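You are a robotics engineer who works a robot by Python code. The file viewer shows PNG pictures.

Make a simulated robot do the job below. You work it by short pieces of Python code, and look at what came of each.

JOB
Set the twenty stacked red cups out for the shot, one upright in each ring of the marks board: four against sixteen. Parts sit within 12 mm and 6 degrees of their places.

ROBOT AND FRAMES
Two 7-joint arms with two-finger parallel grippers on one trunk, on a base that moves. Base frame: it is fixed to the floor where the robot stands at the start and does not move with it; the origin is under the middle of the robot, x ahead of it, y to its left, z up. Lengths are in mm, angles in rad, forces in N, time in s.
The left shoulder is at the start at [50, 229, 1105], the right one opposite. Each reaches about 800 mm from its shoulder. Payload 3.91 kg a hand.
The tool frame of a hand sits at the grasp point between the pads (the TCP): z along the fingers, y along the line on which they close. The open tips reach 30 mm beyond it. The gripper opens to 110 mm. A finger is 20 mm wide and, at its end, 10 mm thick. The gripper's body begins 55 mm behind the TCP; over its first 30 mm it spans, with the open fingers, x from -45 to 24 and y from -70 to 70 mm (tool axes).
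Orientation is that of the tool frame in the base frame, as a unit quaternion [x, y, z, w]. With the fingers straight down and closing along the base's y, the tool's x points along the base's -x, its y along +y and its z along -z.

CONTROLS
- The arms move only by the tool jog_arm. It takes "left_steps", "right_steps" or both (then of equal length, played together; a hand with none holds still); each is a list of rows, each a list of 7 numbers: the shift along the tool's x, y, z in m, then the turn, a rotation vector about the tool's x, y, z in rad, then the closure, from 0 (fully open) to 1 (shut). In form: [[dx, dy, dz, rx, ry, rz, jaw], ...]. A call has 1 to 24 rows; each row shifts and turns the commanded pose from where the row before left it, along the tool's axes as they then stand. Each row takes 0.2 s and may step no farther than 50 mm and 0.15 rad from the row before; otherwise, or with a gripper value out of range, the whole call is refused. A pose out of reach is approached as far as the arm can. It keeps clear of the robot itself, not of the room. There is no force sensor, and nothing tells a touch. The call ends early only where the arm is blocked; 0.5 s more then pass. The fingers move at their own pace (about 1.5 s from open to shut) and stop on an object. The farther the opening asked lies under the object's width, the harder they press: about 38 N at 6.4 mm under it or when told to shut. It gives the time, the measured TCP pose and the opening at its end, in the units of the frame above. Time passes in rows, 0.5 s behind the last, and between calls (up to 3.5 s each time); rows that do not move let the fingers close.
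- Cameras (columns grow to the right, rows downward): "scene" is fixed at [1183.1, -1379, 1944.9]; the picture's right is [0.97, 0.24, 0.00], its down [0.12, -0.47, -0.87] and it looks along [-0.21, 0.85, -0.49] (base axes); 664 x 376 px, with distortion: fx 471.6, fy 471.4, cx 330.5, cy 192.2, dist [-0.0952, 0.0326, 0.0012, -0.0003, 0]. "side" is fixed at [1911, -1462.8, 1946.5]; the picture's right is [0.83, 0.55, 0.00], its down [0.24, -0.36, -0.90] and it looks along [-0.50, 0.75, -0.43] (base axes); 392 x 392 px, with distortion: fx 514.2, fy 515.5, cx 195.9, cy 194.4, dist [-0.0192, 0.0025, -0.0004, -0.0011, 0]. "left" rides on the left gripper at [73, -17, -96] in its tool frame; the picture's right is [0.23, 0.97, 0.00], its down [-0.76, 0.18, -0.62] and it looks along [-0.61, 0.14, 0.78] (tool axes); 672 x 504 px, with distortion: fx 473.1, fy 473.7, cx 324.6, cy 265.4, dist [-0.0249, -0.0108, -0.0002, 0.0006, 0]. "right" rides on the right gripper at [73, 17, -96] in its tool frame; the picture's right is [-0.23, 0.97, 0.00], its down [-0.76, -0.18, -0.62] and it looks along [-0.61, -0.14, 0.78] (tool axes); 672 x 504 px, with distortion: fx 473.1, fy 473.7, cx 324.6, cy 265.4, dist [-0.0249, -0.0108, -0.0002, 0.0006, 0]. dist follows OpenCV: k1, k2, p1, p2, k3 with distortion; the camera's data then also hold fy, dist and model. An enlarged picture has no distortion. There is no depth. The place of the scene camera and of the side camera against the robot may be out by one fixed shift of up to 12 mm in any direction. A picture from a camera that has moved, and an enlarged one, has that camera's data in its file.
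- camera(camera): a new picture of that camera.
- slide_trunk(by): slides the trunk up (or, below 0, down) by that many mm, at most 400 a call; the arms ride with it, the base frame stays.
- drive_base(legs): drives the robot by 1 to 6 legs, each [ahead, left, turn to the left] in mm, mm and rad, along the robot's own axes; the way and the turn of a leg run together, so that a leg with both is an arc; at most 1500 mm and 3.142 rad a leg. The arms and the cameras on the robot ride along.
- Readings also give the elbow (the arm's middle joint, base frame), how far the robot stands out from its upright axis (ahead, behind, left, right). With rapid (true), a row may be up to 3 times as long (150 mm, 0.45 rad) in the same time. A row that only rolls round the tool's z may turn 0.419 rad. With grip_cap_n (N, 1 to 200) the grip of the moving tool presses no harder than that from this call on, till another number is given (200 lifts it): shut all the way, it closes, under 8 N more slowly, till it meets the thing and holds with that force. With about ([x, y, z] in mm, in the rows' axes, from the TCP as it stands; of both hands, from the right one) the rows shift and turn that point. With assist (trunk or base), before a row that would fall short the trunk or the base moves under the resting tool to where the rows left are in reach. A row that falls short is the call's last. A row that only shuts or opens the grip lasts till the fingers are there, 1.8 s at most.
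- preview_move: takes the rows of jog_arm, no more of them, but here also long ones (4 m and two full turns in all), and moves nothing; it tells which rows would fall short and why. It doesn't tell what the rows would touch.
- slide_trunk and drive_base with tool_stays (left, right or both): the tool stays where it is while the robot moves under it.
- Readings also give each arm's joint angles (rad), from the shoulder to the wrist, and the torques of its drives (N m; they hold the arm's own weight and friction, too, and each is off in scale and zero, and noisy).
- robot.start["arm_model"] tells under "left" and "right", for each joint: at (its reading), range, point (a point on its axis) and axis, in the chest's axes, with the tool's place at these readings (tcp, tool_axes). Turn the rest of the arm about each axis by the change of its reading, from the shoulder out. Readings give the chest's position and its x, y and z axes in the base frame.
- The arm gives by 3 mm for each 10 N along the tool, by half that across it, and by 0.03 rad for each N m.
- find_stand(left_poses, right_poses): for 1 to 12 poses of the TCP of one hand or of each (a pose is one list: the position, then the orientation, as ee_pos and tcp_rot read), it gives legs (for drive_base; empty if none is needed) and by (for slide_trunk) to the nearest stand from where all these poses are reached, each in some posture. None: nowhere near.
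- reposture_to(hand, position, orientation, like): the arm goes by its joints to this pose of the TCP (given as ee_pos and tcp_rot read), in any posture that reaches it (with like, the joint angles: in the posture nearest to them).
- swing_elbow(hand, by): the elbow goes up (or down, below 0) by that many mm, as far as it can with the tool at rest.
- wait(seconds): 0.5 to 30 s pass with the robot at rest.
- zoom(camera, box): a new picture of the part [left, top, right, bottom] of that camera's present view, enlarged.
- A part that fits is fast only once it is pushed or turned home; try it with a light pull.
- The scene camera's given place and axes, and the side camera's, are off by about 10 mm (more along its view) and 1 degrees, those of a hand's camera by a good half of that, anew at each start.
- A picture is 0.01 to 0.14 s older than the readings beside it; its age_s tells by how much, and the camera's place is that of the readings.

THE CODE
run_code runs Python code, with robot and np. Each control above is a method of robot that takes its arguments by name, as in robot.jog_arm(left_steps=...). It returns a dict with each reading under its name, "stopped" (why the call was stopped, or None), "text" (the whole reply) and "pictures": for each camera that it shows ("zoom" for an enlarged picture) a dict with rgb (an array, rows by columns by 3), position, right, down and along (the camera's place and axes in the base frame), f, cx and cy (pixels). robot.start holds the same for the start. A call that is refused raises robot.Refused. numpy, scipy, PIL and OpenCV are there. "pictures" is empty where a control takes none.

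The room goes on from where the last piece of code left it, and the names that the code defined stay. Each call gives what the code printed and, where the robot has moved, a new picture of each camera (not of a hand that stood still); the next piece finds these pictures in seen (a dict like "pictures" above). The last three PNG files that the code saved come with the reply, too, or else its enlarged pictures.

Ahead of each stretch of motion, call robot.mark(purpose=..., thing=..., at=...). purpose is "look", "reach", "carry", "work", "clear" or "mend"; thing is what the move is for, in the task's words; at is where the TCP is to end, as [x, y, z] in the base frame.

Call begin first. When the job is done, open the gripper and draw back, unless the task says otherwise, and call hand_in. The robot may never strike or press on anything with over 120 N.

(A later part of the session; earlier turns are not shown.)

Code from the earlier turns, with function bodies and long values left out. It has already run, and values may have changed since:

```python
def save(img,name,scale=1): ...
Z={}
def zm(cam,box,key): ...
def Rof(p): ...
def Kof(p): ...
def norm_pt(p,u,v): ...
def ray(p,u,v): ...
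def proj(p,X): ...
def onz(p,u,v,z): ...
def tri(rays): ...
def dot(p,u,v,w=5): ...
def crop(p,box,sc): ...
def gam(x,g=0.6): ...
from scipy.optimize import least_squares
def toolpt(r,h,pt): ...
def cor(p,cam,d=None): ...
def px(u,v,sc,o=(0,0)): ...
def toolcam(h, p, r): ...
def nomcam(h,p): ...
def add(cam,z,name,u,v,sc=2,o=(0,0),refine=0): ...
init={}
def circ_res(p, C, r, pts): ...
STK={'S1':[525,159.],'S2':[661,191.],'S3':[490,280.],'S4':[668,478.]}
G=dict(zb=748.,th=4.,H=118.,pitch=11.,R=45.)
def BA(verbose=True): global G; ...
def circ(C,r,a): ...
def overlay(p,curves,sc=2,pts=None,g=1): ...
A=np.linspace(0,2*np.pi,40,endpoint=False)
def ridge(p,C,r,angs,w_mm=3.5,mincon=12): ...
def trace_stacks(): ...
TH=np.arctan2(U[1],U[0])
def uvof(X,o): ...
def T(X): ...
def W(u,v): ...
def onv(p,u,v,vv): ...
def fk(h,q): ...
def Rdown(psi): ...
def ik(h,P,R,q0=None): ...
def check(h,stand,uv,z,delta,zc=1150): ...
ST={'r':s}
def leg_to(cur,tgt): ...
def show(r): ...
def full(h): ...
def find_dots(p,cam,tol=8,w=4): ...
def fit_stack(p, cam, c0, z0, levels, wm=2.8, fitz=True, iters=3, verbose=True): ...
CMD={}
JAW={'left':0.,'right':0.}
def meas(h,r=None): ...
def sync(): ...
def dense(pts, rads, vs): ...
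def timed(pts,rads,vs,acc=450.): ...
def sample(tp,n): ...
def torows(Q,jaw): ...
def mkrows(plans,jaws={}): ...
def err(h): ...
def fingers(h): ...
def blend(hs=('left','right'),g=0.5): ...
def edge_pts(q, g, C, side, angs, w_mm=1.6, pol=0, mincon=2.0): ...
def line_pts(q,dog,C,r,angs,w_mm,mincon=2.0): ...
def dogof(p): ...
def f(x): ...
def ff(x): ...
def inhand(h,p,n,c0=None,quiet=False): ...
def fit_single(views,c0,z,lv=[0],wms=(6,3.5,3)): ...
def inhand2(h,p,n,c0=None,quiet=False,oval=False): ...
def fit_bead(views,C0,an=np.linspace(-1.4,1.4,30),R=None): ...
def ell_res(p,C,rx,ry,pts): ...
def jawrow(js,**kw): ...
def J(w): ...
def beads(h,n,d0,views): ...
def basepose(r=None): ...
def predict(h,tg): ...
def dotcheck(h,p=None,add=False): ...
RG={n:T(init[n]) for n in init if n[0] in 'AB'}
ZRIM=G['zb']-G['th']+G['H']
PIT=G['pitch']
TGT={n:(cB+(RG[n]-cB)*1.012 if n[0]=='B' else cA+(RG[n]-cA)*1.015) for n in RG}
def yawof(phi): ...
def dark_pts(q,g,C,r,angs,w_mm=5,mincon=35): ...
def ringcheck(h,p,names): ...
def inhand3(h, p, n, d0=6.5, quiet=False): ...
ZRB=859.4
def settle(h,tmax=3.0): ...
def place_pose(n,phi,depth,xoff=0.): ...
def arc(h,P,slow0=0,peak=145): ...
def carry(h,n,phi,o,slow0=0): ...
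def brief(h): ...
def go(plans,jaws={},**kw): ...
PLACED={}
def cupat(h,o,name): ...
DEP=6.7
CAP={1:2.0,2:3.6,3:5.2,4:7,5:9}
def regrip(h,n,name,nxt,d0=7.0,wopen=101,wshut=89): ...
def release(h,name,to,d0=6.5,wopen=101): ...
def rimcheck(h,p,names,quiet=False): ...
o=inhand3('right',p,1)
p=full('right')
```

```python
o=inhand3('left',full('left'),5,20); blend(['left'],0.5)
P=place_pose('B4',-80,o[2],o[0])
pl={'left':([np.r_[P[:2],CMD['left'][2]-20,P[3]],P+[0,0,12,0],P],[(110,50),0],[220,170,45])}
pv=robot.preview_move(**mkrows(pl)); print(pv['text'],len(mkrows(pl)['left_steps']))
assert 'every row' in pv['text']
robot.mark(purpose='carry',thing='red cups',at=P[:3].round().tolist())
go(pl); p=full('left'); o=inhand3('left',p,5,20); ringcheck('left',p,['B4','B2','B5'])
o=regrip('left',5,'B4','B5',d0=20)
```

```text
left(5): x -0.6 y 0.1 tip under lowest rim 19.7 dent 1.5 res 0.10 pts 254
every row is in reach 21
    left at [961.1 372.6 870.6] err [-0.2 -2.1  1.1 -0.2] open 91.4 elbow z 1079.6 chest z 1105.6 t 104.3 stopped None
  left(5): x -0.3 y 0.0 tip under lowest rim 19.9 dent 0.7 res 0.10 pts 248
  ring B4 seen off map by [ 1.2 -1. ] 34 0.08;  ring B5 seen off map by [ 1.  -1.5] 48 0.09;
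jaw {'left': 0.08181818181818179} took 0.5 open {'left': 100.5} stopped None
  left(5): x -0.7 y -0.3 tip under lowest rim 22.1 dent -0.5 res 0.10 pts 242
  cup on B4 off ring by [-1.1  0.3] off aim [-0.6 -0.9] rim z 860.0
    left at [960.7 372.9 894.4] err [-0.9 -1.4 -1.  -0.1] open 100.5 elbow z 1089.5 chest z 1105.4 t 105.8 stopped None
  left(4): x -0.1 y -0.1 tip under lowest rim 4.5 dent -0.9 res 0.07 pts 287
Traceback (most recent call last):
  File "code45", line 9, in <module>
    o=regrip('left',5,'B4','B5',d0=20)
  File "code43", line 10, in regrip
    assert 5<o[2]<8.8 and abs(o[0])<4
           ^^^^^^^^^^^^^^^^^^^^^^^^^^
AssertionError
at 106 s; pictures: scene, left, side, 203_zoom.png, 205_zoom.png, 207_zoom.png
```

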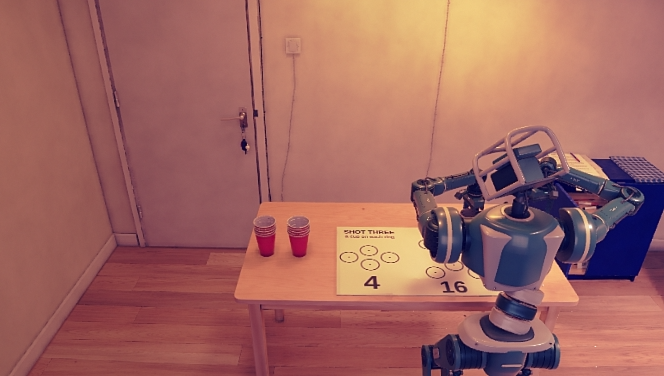

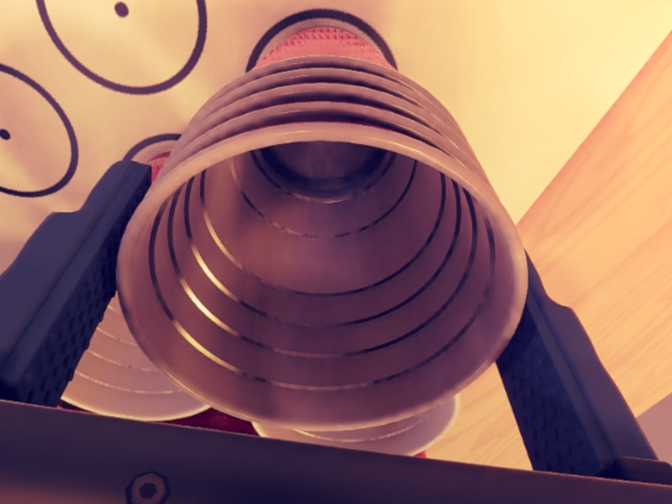

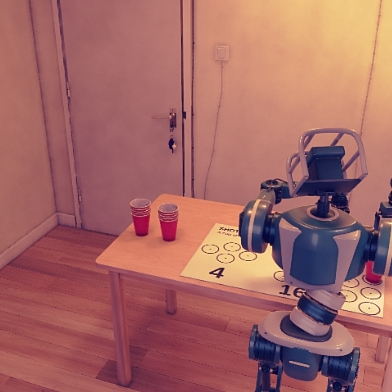

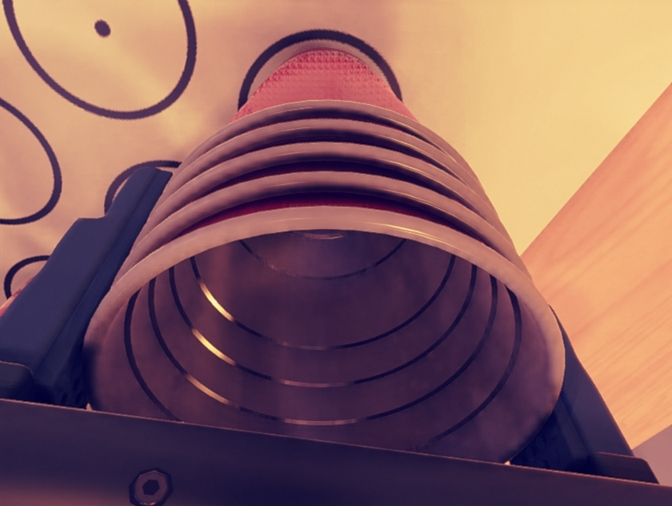

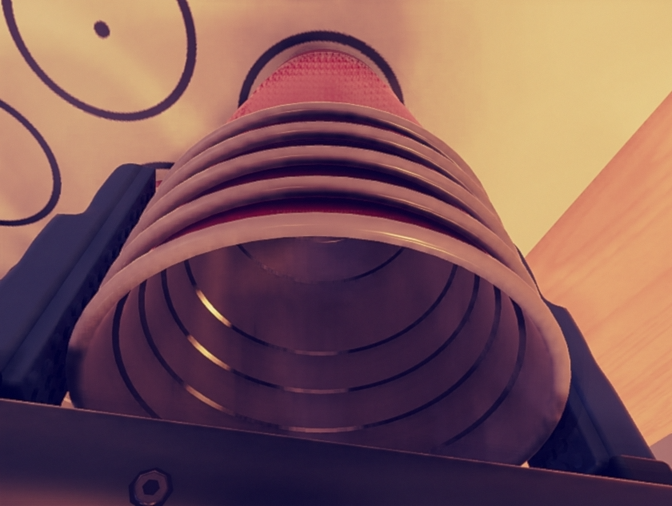

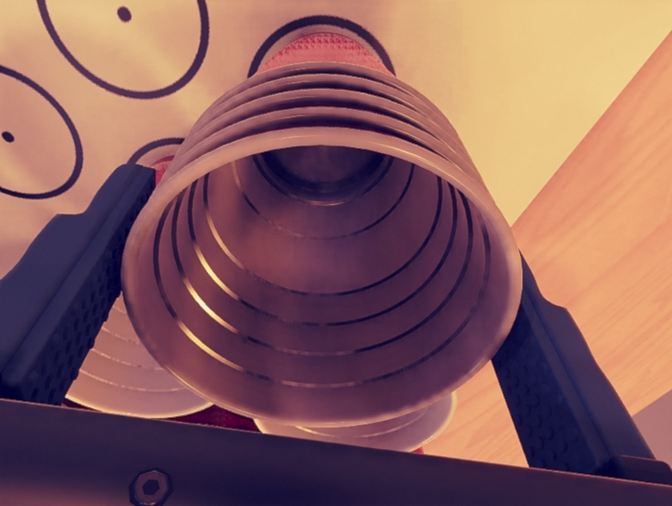

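```python
def shut_lift(h,n,nxt,dz=0.,wshut=89):
    if dz:
        r=robot.jog_arm(**{h+'_steps':[[0,0,-dz/1000,0,0,0,J(wshut)],[0,0,0,0,0,0,J(wshut)]]},grip_cap_n=CAP[n]); ST['r']=r; CMD[h][2]+=dz; JAW[h]=J(wshut); print('shut',r[h+'_opening'])
    else: jawrow({h:J(wshut)},grip_cap_n=CAP[n])
    settle(h); o1=inhand3(h,full(h),n,DEP)
    assert ST['r'][h+'_opening']<95.2
    blend([h],0.3)
    robot.mark(purpose='carry',thing='red cups',at=place_pose(nxt,0,7)[:3].round().tolist())
    go({h:([CMD[h]+[0,0,14,0]],[],[35])}); p=full(h); o=inhand3(h,p,n,DEP); blend([h],0.3)
    a=robot.zoom(camera=h,box=[170,0,480,190])['pictures']['zoom']; save(gam(a['rgb'],0.8),'a.png')
    return o
def regrip(h,n,name,nxt,d0=7.0,wopen=101):
    robot.mark(purpose='reach',thing='the red cups above the lowest',at=[*CMD[h][:2].round().tolist(),round(ZRB+PIT-DEP+30)])
    jawrow({h:J(wopen)},grip_cap_n=10); o=inhand3(h,full(h),n,d0); cupat(h,o,name)
    assert abs(o[2]-d0)<5
    blend([h],0.4)
    P=CMD[h].copy(); P[2]=0.5*(P[2]+PIT+o[2]-DEP-(1.5 if d0>15 else 0.3))+0.5*(ZRB+PIT-DEP+30); P[:3]+=Rdown(P[3])@np.array([o[0]*0.7,o[1]*0.7,0])
    go({h:([P],[],[80])}); o=inhand3(h,full(h),n-1,DEP)
    d=0.6*o[2]+0.4*(ZRB+PIT+30-meas(h)[2]); print('  depth estimate',round(d,1))
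    assert 3.5<d<10 and abs(o[0])<4
    return shut_lift(h,n-1,nxt,dz=(d-DEP if abs(d-DEP)>1.2 else 0))
o=shut_lift('left',4,'B5',dz=-1.5)
```

```text
shut 93.8
    107.0 93.5
    107.5 93.2
    108.0 93.2
  left(4): x -0.0 y 0.4 tip under lowest rim 6.3 dent -0.2 res 0.06 pts 284
    left at [962.7 373.8 909.9] err [ 1.2 -0.5  2.1 -0.1] open 93.2 elbow z 1106.3 chest z 1105.4 t 109.1 stopped None
  left(4): x -0.0 y 0.4 tip under lowest rim 6.2 dent -0.2 res 0.06 pts 275
at 109 s; pictures: scene, left, side, a.png
```

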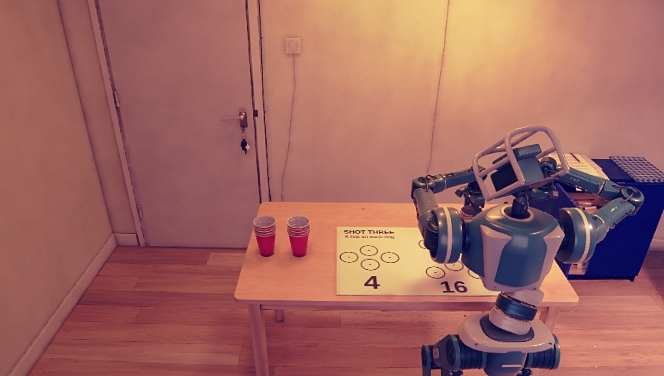

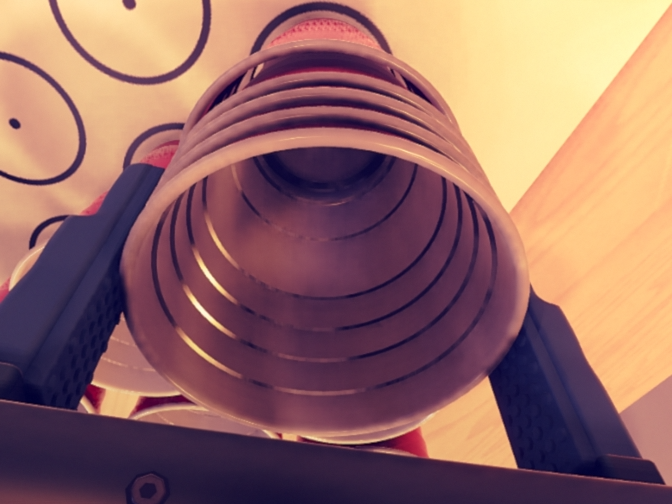

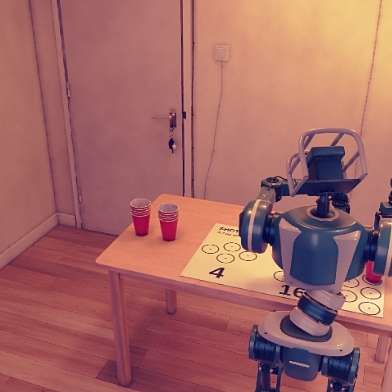

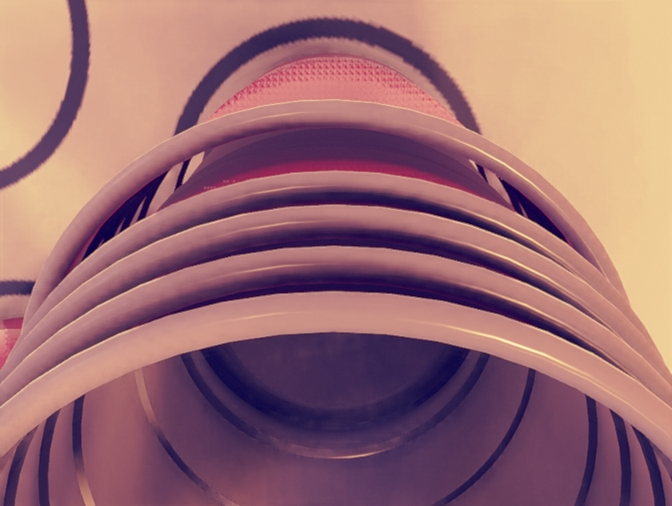

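```python
DEP=7.4
timed.__defaults__=(320.,)
def arc(h,P,slow0=0,peak=143):
    a=CMD[h]; zt=P[2]+peak
    return {h:([np.r_[a[:2],zt,a[3]],np.r_[P[:2],zt,P[3]],P+[0,0,12,0],P],[(27,45),(45,27),0],[125,170,140,45])}
settle('left'); o=inhand3('left',full('left'),4); assert o[2]>5
assert carry('left','B5',-35,o)
p=full('left'); o=inhand3('left',p,4); ringcheck('left',p,['B5','B3','B2','B6'])
o=regrip('left',4,'B5','B2')
```

```text
109.6 93.2
  left(4): x -0.1 y 0.4 tip under lowest rim 6.2 dent -0.2 res 0.06 pts 277
    left at [960.  274.6 882.5] err [-1.9  0.6 -0.5 -0. ] open 93.2 elbow z 1097.9 chest z 1108.2 t 114.0 stopped None
  left(4): x -0.2 y 0.4 tip under lowest rim 6.2 dent -0.1 res 0.07 pts 278
  ring B5 seen off map by [ 0.8 -1.8] 38 0.18;  ring B2 seen off map by [ 2.3 -2.6] 67 0.46;
jaw {'left': 0.08181818181818179} took 0.5 open {'left': 101.0} stopped None
  left(4): x -0.3 y 0.5 tip under lowest rim 8.0 dent -0.6 res 0.07 pts 276
  cup on B5 off ring by [-1.6  1.2] off aim [-1.1  1.2] rim z 859.9
    left at [962.3 275.1 893. ] err [ 0.8  0.4 -0.6 -0. ] open 101.0 elbow z 1102.9 chest z 1108.2 t 115.3 stopped None
  left(3): x 0.8 y 1.4 tip under lowest rim 7.8 dent -0.7 res 0.08 pts 271
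  depth estimate 7.7
jaw {'left': 0.19090909090909092} took 1.0 open {'left': 93.0} stopped None
    116.8 92.3
    117.3 92.5
  left(3): x 0.9 y 0.4 tip under lowest rim 7.1 dent 0.4 res 0.08 pts 274
    left at [962.4 274.9 907.5] err [ 0.6  0.1 -0.  -0. ] open 92.6 elbow z 1105.3 chest z 1108.2 t 118.4 stopped None
  left(3): x 0.9 y 0.4 tip under lowest rim 7.1 dent 0.4 res 0.08 pts 277
at 118 s; pictures: scene, left, side, a.png
```

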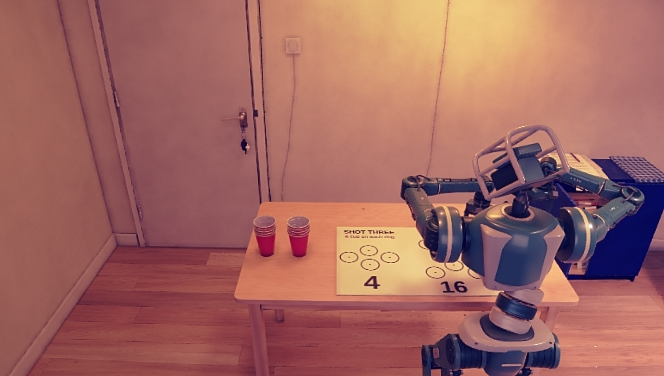

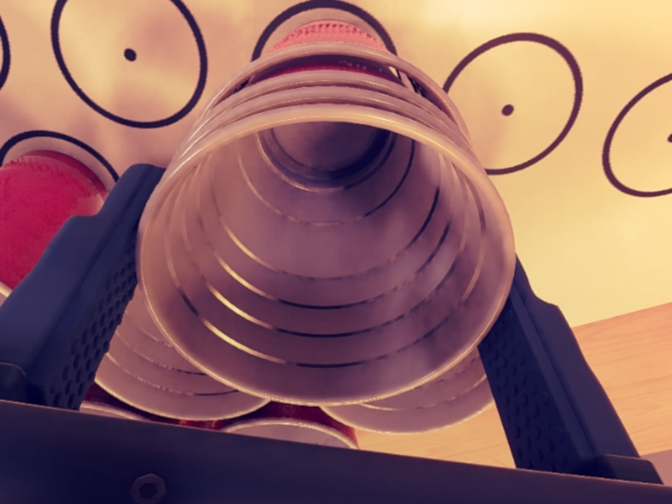

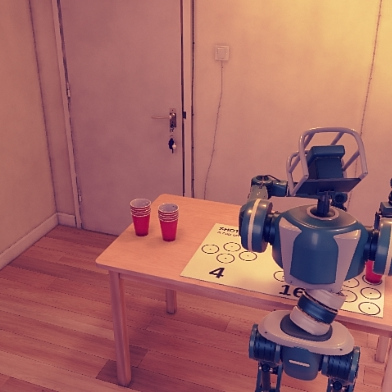

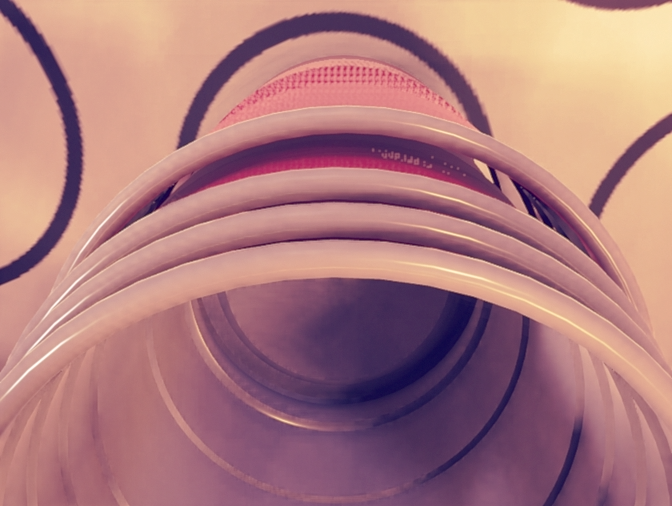

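```python
def step(h,n,name,phi,nxt,o,rings=()):
    assert carry(h,name,phi,o)
    p=full(h); o2=inhand3(h,p,n); print('  slip',round(o[2]-o2[2],1)); ringcheck(h,p,[name,*rings])
    return regrip(h,n,name,nxt)
o=step('left',3,'B2',-78,'B3',o,['B3','B0'])
```

```text
left at [876.  325.1 880.8] err [ 1.   0.2 -1.3  0.3] open 92.6 elbow z 1083.6 chest z 1107.1 t 123.1 stopped None
  left(3): x 0.6 y 0.5 tip under lowest rim 6.9 dent 0.1 res 0.07 pts 275
  slip 0.2
  ring B2 seen off map by [ 0.7 -1.2] 39 0.1;  ring B3 seen off map by [ 0.9 -1.5] 46 0.06;  ring B0 seen off map by [ 0.8 -0.9] 35 0.11;
jaw {'left': 0.08181818181818179} took 0.5 open {'left': 101.0} stopped None
  left(3): x 0.2 y 0.5 tip under lowest rim 7.6 dent -0.5 res 0.05 pts 281
  cup on B2 off ring by [-2.2  0.1] off aim [-0.7 -0.5] rim z 860.2
    left at [873.8 325.8 892.9] err [-0.4  1.1 -0.3  0.2] open 101.0 elbow z 1089.2 chest z 1107.2 t 124.3 stopped None
  left(2): x 0.5 y -0.4 tip under lowest rim 8.4 dent -0.7 res 0.07 pts 281
  depth estimate 8.1
jaw {'left': 0.19090909090909092} took 1.2 open {'left': 92.8} stopped None
    126.0 92.3
    126.5 92.3
  left(2): x 0.6 y 0.4 tip under lowest rim 6.7 dent 0.2 res 0.08 pts 281
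    left at [872.6 324.3 906.3] err [-1.5 -0.8 -0.8  0.1] open 92.3 elbow z 1096.7 chest z 1107.2 t 127.4 stopped None
  left(2): x 0.6 y 0.4 tip under lowest rim 6.7 dent 0.2 res 0.07 pts 276
at 127 s; pictures: scene, left, side, a.png
```

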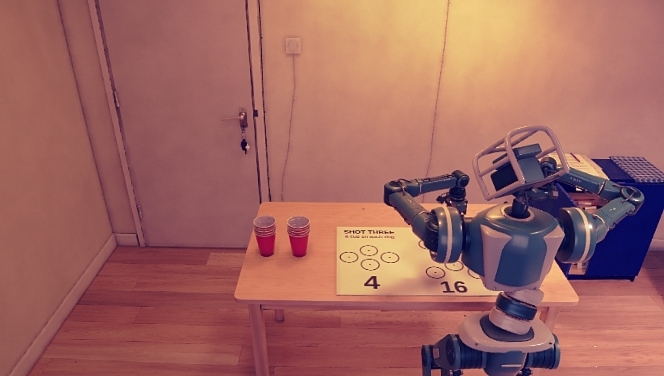

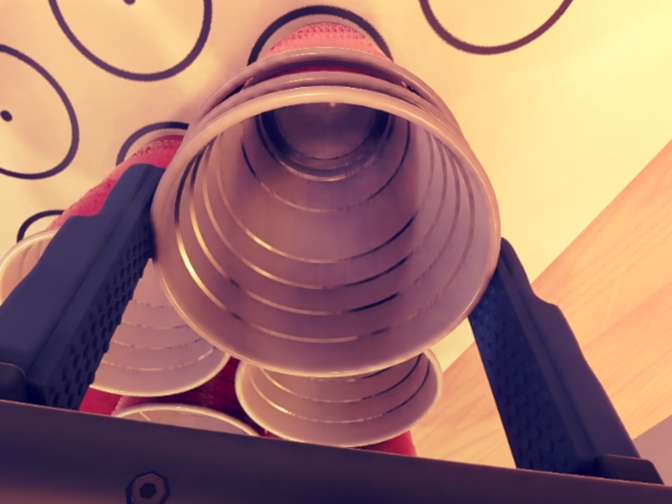

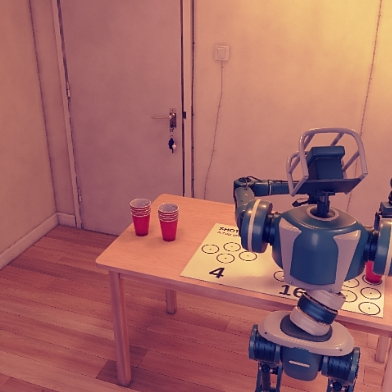

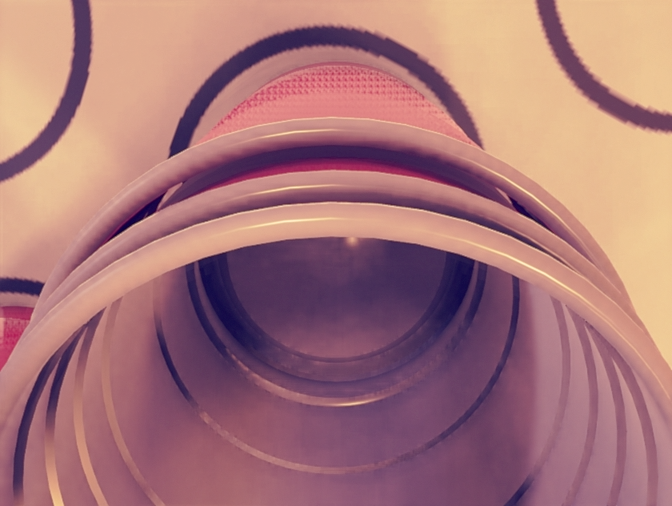

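```python
o=step('left',2,'B3',-35,'B0',o,['B1','B6'])
```

```text
left at [875.  223.6 882.7] err [ 0.6 -0.4  0.2 -0.3] open 92.6 elbow z 1096.4 chest z 1107.5 t 131.9 stopped None
  left(2): x 1.4 y 0.3 tip under lowest rim 7.1 dent 0.2 res 0.09 pts 276
  slip -0.4
  ring B3 seen off map by [-1.  -0.5] 38 0.05;  ring B6 seen off map by [-1.4 -0.6] 68 0.14;
jaw {'left': 0.08181818181818179} took 0.6 open {'left': 100.6} stopped None
  left(2): x 1.2 y 0.5 tip under lowest rim 8.4 dent -0.5 res 0.07 pts 277
  cup on B3 off ring by [-1.7 -1.4] off aim [-0.1 -0.8] rim z 858.5
    left at [874.2 223.  894.5] err [ 0.3 -0.3  1.3 -0.2] open 100.6 elbow z 1101.3 chest z 1107.4 t 133.3 stopped None
  left(1): x 0.5 y -0.6 tip under lowest rim 6.4 dent -0.7 res 0.08 pts 269
  depth estimate 6.2
jaw {'left': 0.19090909090909092} took 1.0 open {'left': 92.3} stopped None
    134.8 91.6
    135.3 89.3
    135.8 88.8
    136.3 89.2
    136.9 89.6
    137.4 89.4
  left(1): x 0.7 y 0.8 tip under lowest rim 6.0 dent 1.1 res 0.14 pts 210
    left at [874.5 224.  909.4] err [ 0.6  0.8  1.8 -0.1] open 89.4 elbow z 1110.4 chest z 1107.4 t 138.3 stopped None
  left(1): x 1.0 y 0.8 tip under lowest rim 6.3 dent 1.1 res 0.15 pts 206
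at 138 s; pictures: scene, left, side, a.png
```

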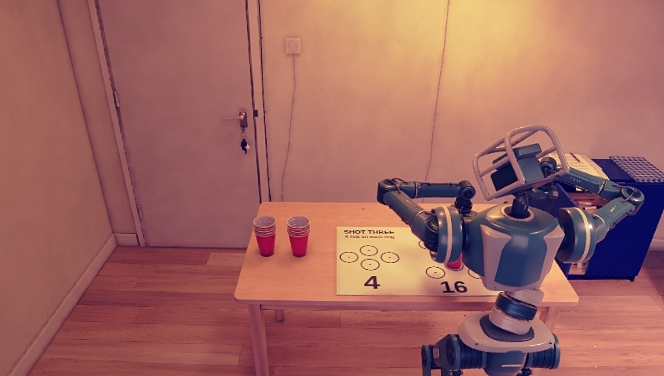

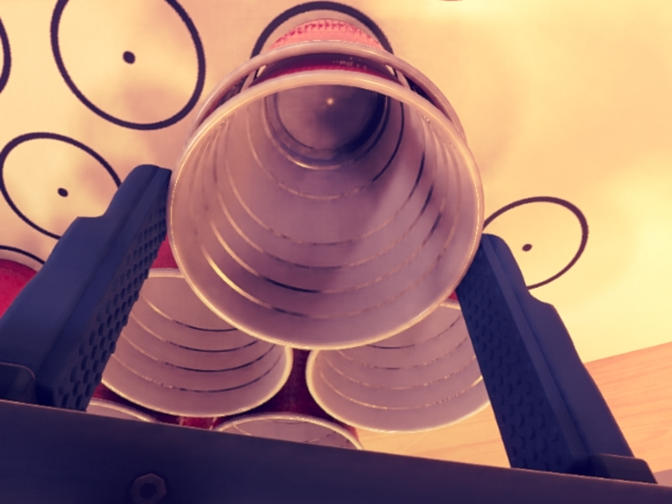

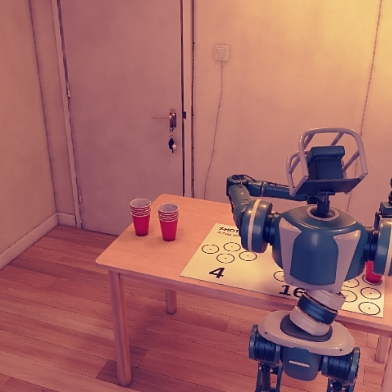

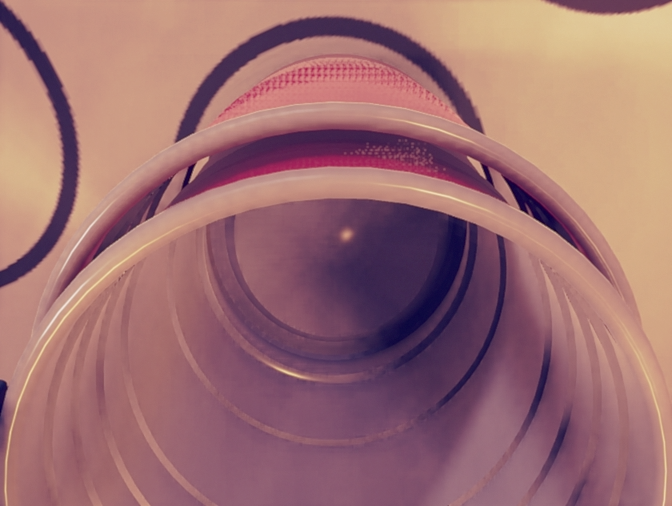

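```python
settle('left',1.0); o2=inhand3('left',full('left'),1); assert o2[2]>o[2]-0.8
assert carry('left','B0',15,o2)
p=full('left'); o3=inhand3('left',p,1); print('slip',o2[2]-o3[2]); ringcheck('left',p,['B0'])
release('left','B0',np.r_[W(735,300),1000,yawof(0)])
p=full('left'); rimcheck('left',p,list(PLACED))
save(overlay(cor(p,'left'),[circ([*init[n],ZRB],46,A) for n in PLACED],2),'a.png')
```

```text
138.8 89.4
  left(1): x 0.9 y 0.8 tip under lowest rim 6.2 dent 1.2 res 0.16 pts 207
    left at [785.5 376.1 883.5] err [-0.8 -0.4  0.5 -0.2] open 89.4 elbow z 1096.2 chest z 1104.9 t 143.8 stopped None
  left(1): x 0.5 y 0.5 tip under lowest rim 5.7 dent 1.6 res 0.10 pts 240
slip 0.48632907995050445
  ring B0 seen off map by [-1.4 -1.6] 39 0.07;
jaw {'left': 0.08181818181818179} took 0.5 open {'left': 100.8} stopped None
  left(1): x 0.1 y 0.5 tip under lowest rim 5.4 dent 0.2 res 0.07 pts 277
  cup on B0 off ring by [-4.1  1.5] off aim [-1.5  0.3] rim z 858.8
    left at [734.9 299.8 999.9] err [-0.1 -0.2 -0.1  0.2] open 109.6 elbow z 1145.2 chest z 1109.3 t 146.3 stopped None
  B2 off ring [-4.3  1.1] 24 0.26;  B0 off ring [-4.6  1.4] 40 0.44;
at 146 s; pictures: scene, left, side, a.png
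```

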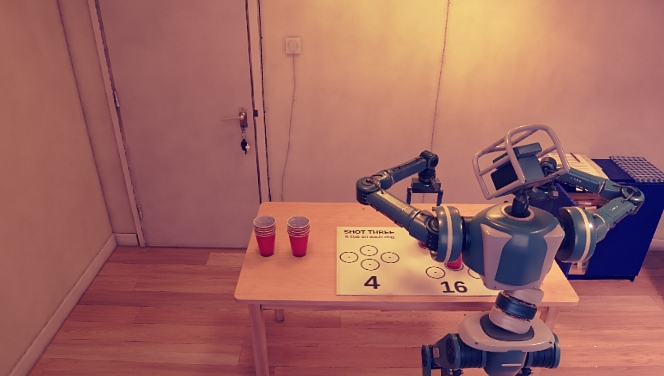

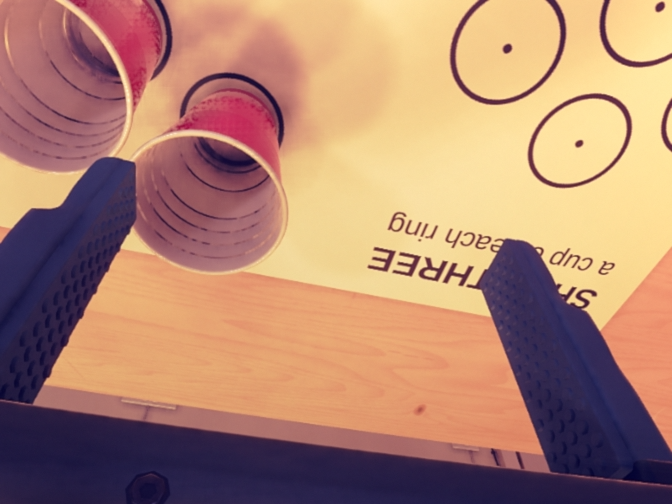

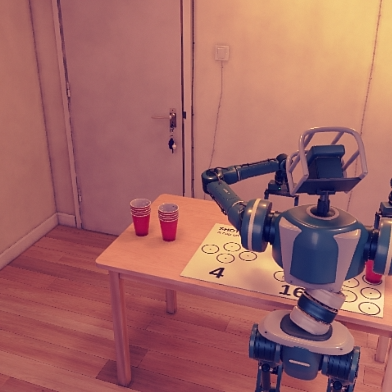

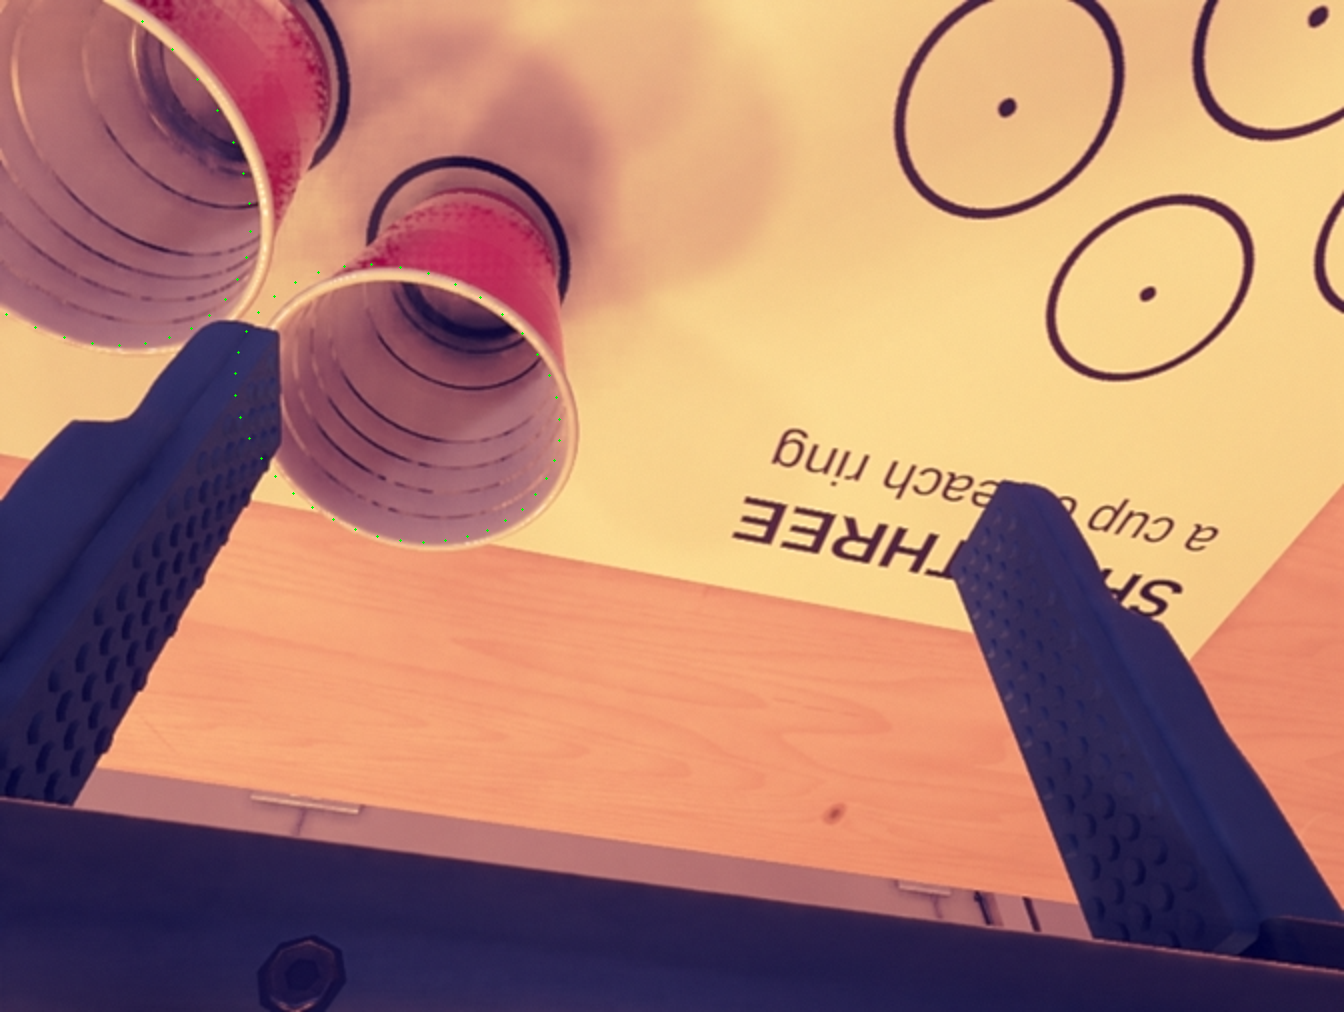

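```python
tg=[*W(300,-205),TH+np.pi/2]
lg=leg_to(basepose(),tg); print(lg)
robot.mark(purpose='reach',thing='stacks of red cups',at=predict('left',tg))
r=robot.drive_base(legs=[lg]); show(r); sync()
a=zm('scene',[410,190,545,290],'chk1'); b=zm('side',[270,200,392,322],'chk2')
rimcheck('scene',a,list(PLACED)); rimcheck('side',b,list(PLACED))
save(a['rgb'],'a.png',2); save(b['rgb'],'b.png',2.5)
pL=full('left'); 
for n in('S1','S2'): fit_stack(pL,'left',STK[n],ZRIM+1,range(5),fitz=False)
```

```text
[-54.95251702631216, 636.8055374423678, -0.0042956694286009345]
stopped None t 152.3 base [ 310.1  -195.8    88.26] chest z 1109.3
  left uvz [123.2 257.8 999.7] yaw 88.3 tilt [ 0.02 -0.16] open 109.6 elbow z 1145.5 q [1.723, 0.824, -1.51, 1.826, 1.717, -1.714, 1.016]
  right uvz [ 559.9  177.7 1009.3] yaw 108.2 tilt [-0.2   0.11] open 110.1 elbow z 1142.8 q [1.758, 1.045, -1.477, 2.094, -1.356, 1.74, -2.417]
chk1 3.68 times; it has an f, cx and cy of its own 1736.5 -218.9 8.5 (377, 664, 3)
chk2 3.19 times; it has an f, cx and cy of its own 1638.4 -236.5 -16.8 (392, 392, 3)
  B7 off ring [0.6 3.1] 72 0.13;  B12 off ring [1.6 3.6] 72 0.15;  B8 off ring [0.2 1.3] 72 0.09;  B13 off ring [2.9 1.4] 72 0.1;  B11 off ring [2.  1.7] 70 0.14;  B4 off ring [-2.   0.8] 48 0.09;  B5 off ring [-1.8  0.2] 72 0.08;  B2 off ring [-2.6  1.2] 45 0.07;  B3 off ring [-2.1 -0.8] 72 0.07;
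  B7 off ring [1.1 3.2] 71 0.08;  B12 off ring [2.2 3.3] 72 0.16;  B8 off ring [0.7 1.1] 71 0.1;  B13 off ring [3.4 1.1] 72 0.09;  B11 off ring [2.6 1.4] 68 0.14;  B4 off ring [-1.3  0.7] 72 0.09;  B5 off ring [-1.2 -0. ] 68 0.07;  B2 off ring [-1.9  1.2] 72 0.07;  B3 off ring [-1.6 -1.1] 72 0.08;  B0 off ring [-2.5  1.4] 72 0.12;
left fit [ 85.2 304.3 855. ] d [ 0.2  0.4 -0. ] n [(0, 9), (1, 11), (2, 9), (3, 9), (4, 46)] rms 0.53
left fit [225.  304.1 855. ] d [-0.4  0.3 -0. ] n [(0, 9), (1, 11), (2, 12), (3, 9), (4, 33)] rms 0.93
at 152 s; pictures: scene, right, left, side, a.png, b.png
```

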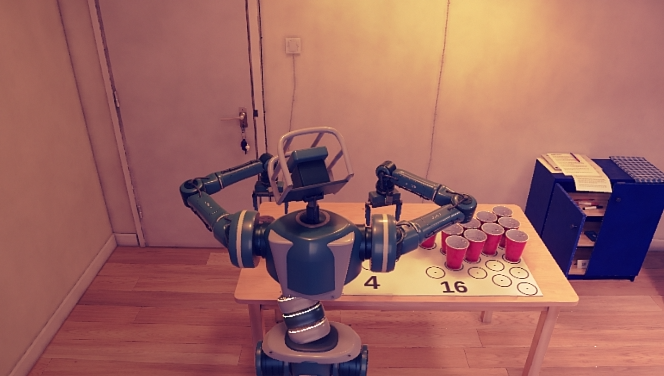

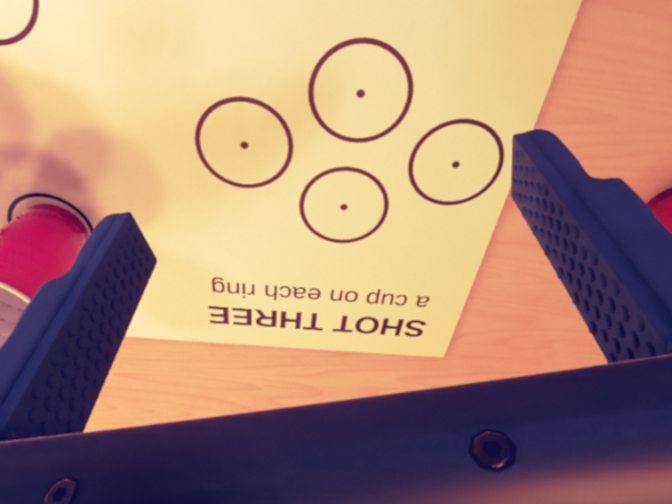

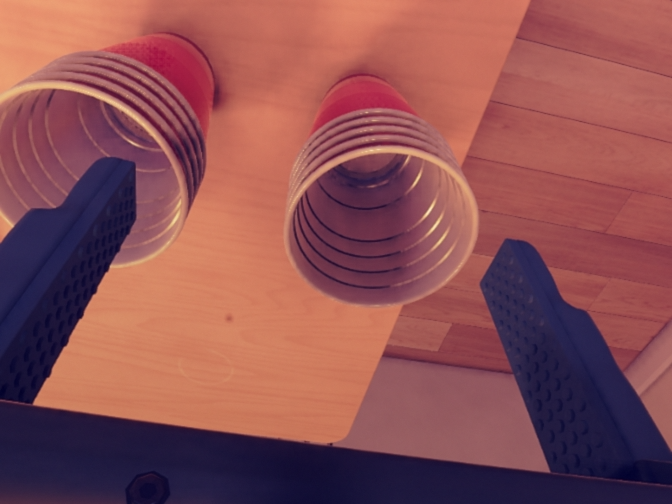

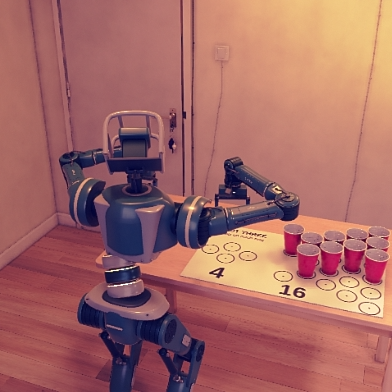

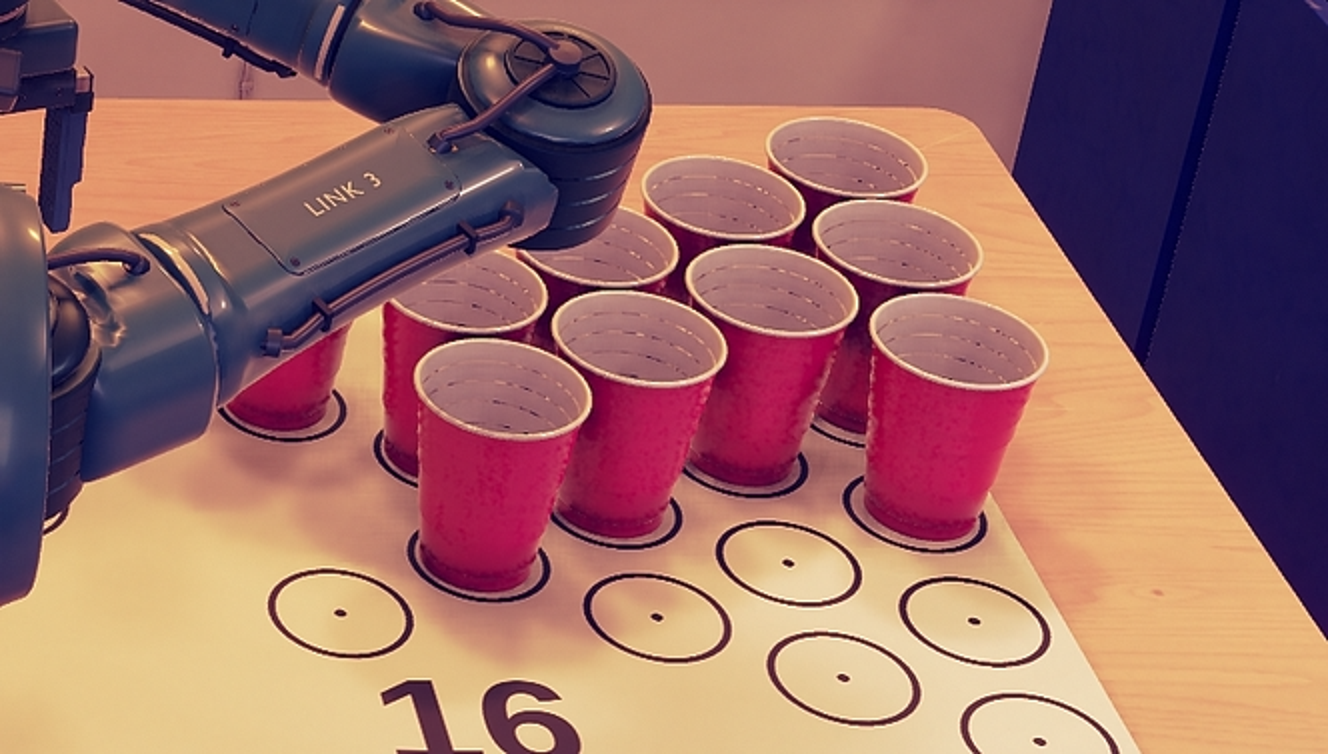

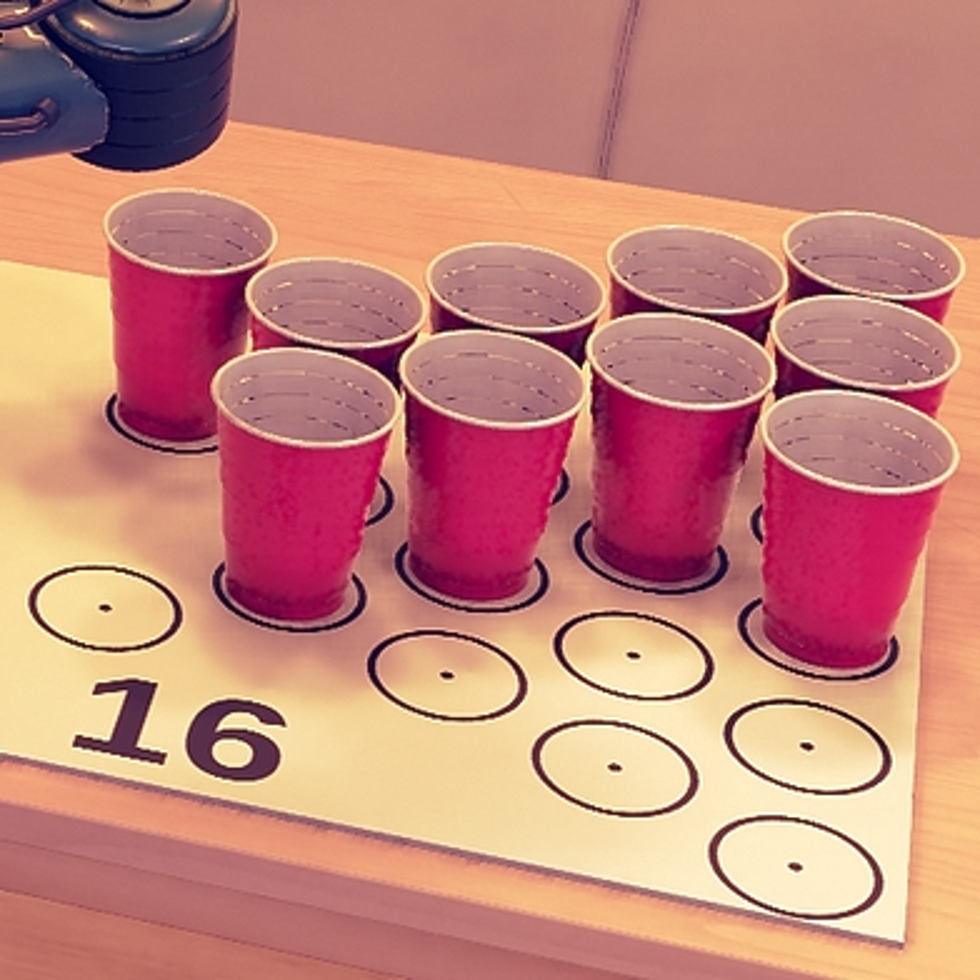

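```python
for n,v in rimcheck('side',Z['chk2'],list(PLACED)).items(): PLACED[n]=v
ZRT=ZRB-4
def pick(h,n,phi,depth,via=None):
    P=np.r_[STK[n],ZRT-depth+30,yawof(phi)]
    pts=([] if via is None else [via])+[np.r_[P[:2],975,P[3]],P]
    pl={h:(pts,([] if via is None else [60])+[(45,28)],([] if via is None else [200])+[200,110])}
    return P,pl
P,pl=pick('left','S1',-20,20)
pv=robot.preview_move(**mkrows(pl)); print(pv['text']); assert 'every row' in pv['text']
robot.mark(purpose='reach',thing='stack of red cups',at=P[:3].round().tolist())
go(pl); o=inhand3('left',full('left'),5,20); assert abs(o[0])<4 and abs(o[1])<5
jawrow({'left':J(89)},grip_cap_n=CAP[5]); settle('left'); oL=inhand3('left',full('left'),5,20)
save(np.zeros((8,8,3)),'a.png')
```

```text
B7 off ring [1.1 3.2] 71 0.08;  B12 off ring [2.2 3.3] 72 0.16;  B8 off ring [0.7 1.1] 71 0.1;  B13 off ring [3.4 1.1] 72 0.09;  B11 off ring [2.6 1.4] 68 0.14;  B4 off ring [-1.3  0.7] 72 0.09;  B5 off ring [-1.2 -0. ] 68 0.07;  B2 off ring [-1.9  1.2] 72 0.07;  B3 off ring [-1.6 -1.1] 72 0.08;  B0 off ring [-2.5  1.4] 72 0.12;
every row is in reach
    left at [ 85.4 304.3 864.4] err [ 0.6  0.4 -1.  -0. ] open 109.6 elbow z 1087.8 chest z 1109.3 t 155.1 stopped None
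  left(5): x -1.7 y 0.0 tip under lowest rim 19.0 dent -0.8 res 0.07 pts 262
jaw {'left': 0.19090909090909092} took 1.5 open {'left': 94.2} stopped None
    157.1 93.7
    157.6 93.3
    158.1 93.3
  left(5): x -1.3 y 0.4 tip under lowest rim 19.1 dent -0.1 res 0.07 pts 260
at 158 s; pictures: scene, left, side, a.png
```

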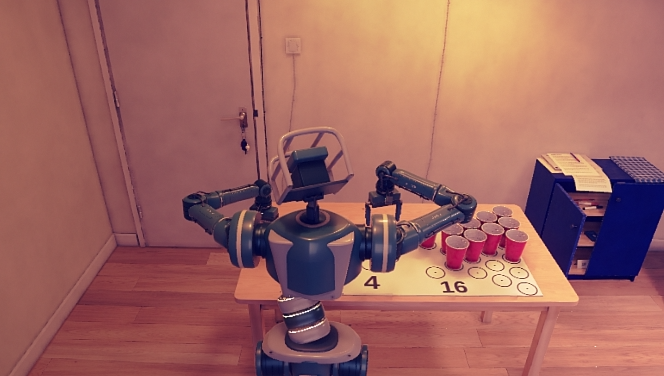

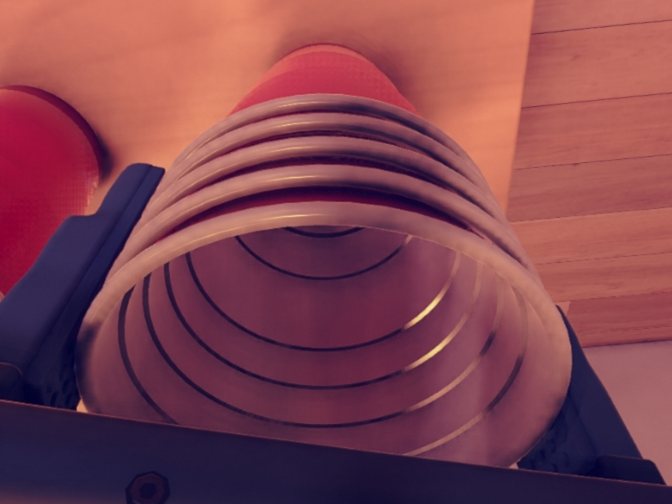

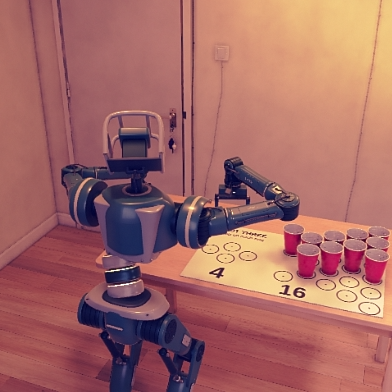

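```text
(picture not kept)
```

```python
blend(['left'],0.4)
a=CMD['left']; tL=np.r_[W(10,225),1025,a[3]]
pl={'left':([a+[0,0,12,0],np.r_[a[:2],1000,a[3]],tL],[0,(80,60)],[40,130,150])}
pv=robot.preview_move(**mkrows(pl)); assert 'every row' in pv['text'],pv['text']
robot.mark(purpose='carry',thing='stack of red cups',at=tL[:3].round().tolist())
go(pl); oL2=inhand3('left',full('left'),5,20); assert abs(oL2[2]-oL[2])<2
blend(['right'],0.5)
P,pl=pick('right','S2',20,14.5)
pl['right'][1][0]=(70,28)
pv=robot.preview_move(**mkrows(pl)); assert 'every row' in pv['text'],pv['text']
robot.mark(purpose='reach',thing='stack of red cups',at=P[:3].round().tolist())
go(pl); o=inhand3('right',full('right'),5,14); assert abs(o[0])<4 and abs(o[1])<5
jawrow({'right':J(89)},grip_cap_n=CAP[5]); settle('right'); oR=inhand3('right',full('right'),5,14)
save(np.zeros((8,8,3)),'a.png')
```

```text
left at [  10.   226.5 1027. ] err [ 0.   1.5  2.  -0.1] open 93.4 elbow z 1139.1 chest z 1109.2 t 160.8 stopped None
  left(5): x -1.4 y 0.4 tip under lowest rim 19.1 dent -0.1 res 0.07 pts 261
    right at [223.2 303.7 873.4] err [-2.2  0.1  2.5  0.1] open 110.1 elbow z 1094.5 chest z 1109.9 t 164.7 stopped None
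  right(5): x 0.1 y -1.8 tip under lowest rim 10.7 dent -0.7 res 0.05 pts 270
jaw {'right': 0.19090909090909092} took 1.5 open {'right': 94.1} stopped None
    166.7 93.8
    167.2 93.6
  right(5): x 0.3 y -0.6 tip under lowest rim 10.8 dent -0.1 res 0.05 pts 271
at 167 s; pictures: scene, right, left, side, a.png
```

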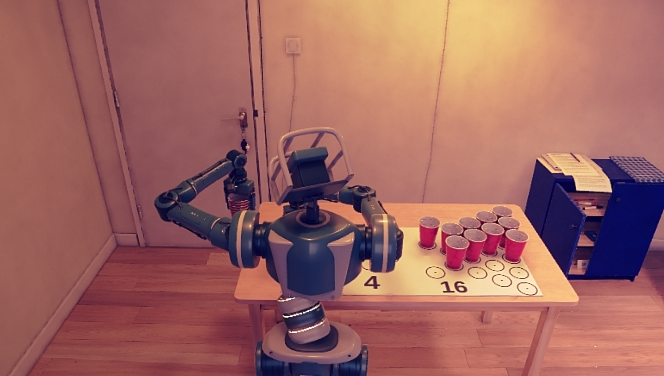

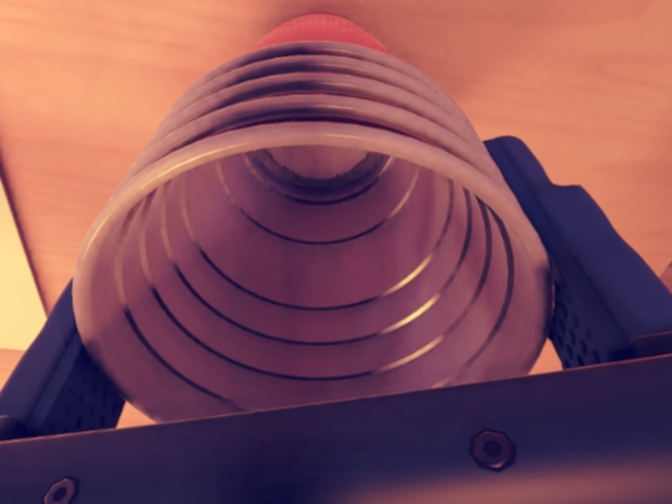

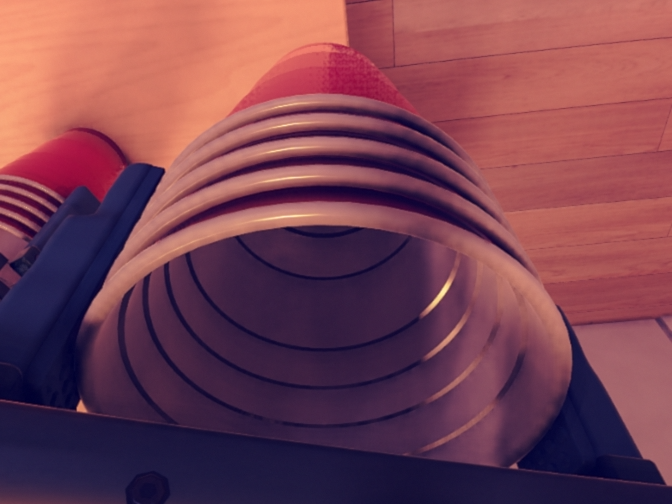

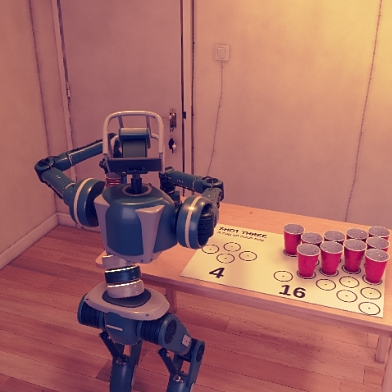

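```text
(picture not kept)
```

```python
settle('right',1.5); blend(['right'],0.6)
tR=np.r_[W(520,205),1035,yawof(0)]
robot.mark(purpose='carry',thing='stack of red cups',at=tR[:3].round().tolist())
a=CMD['right']
pl={'right':([a+[0,0,12,0],np.r_[a[:2],1000,a[3]],tR],[0,(80,80)],[35,120,170])}
pv=robot.preview_move(**mkrows(pl)); assert 'every row' in pv['text'],pv['text']
go(pl); p=full('right'); oR2=inhand3('right',p,5,11); dotcheck('right',p)
a=zm('side',[195,160,275,240],'t1'); save(a['rgb'],'a.png',2)
```

```text
167.7 93.7
    right at [ 521.5  204.2 1034. ] err [ 1.5 -0.8 -1.   0.1] open 93.7 elbow z 1158.9 chest z 1111.2 t 172.0 stopped None
  right(5): x 0.3 y -0.6 tip under lowest rim 10.9 dent -0.1 res 0.05 pts 267

t1 4.89 times; it has an f, cx and cy of its own 2516.4 4.3 168.4 (392, 392, 3)
at 172 s; pictures: scene, right, side, a.png
```

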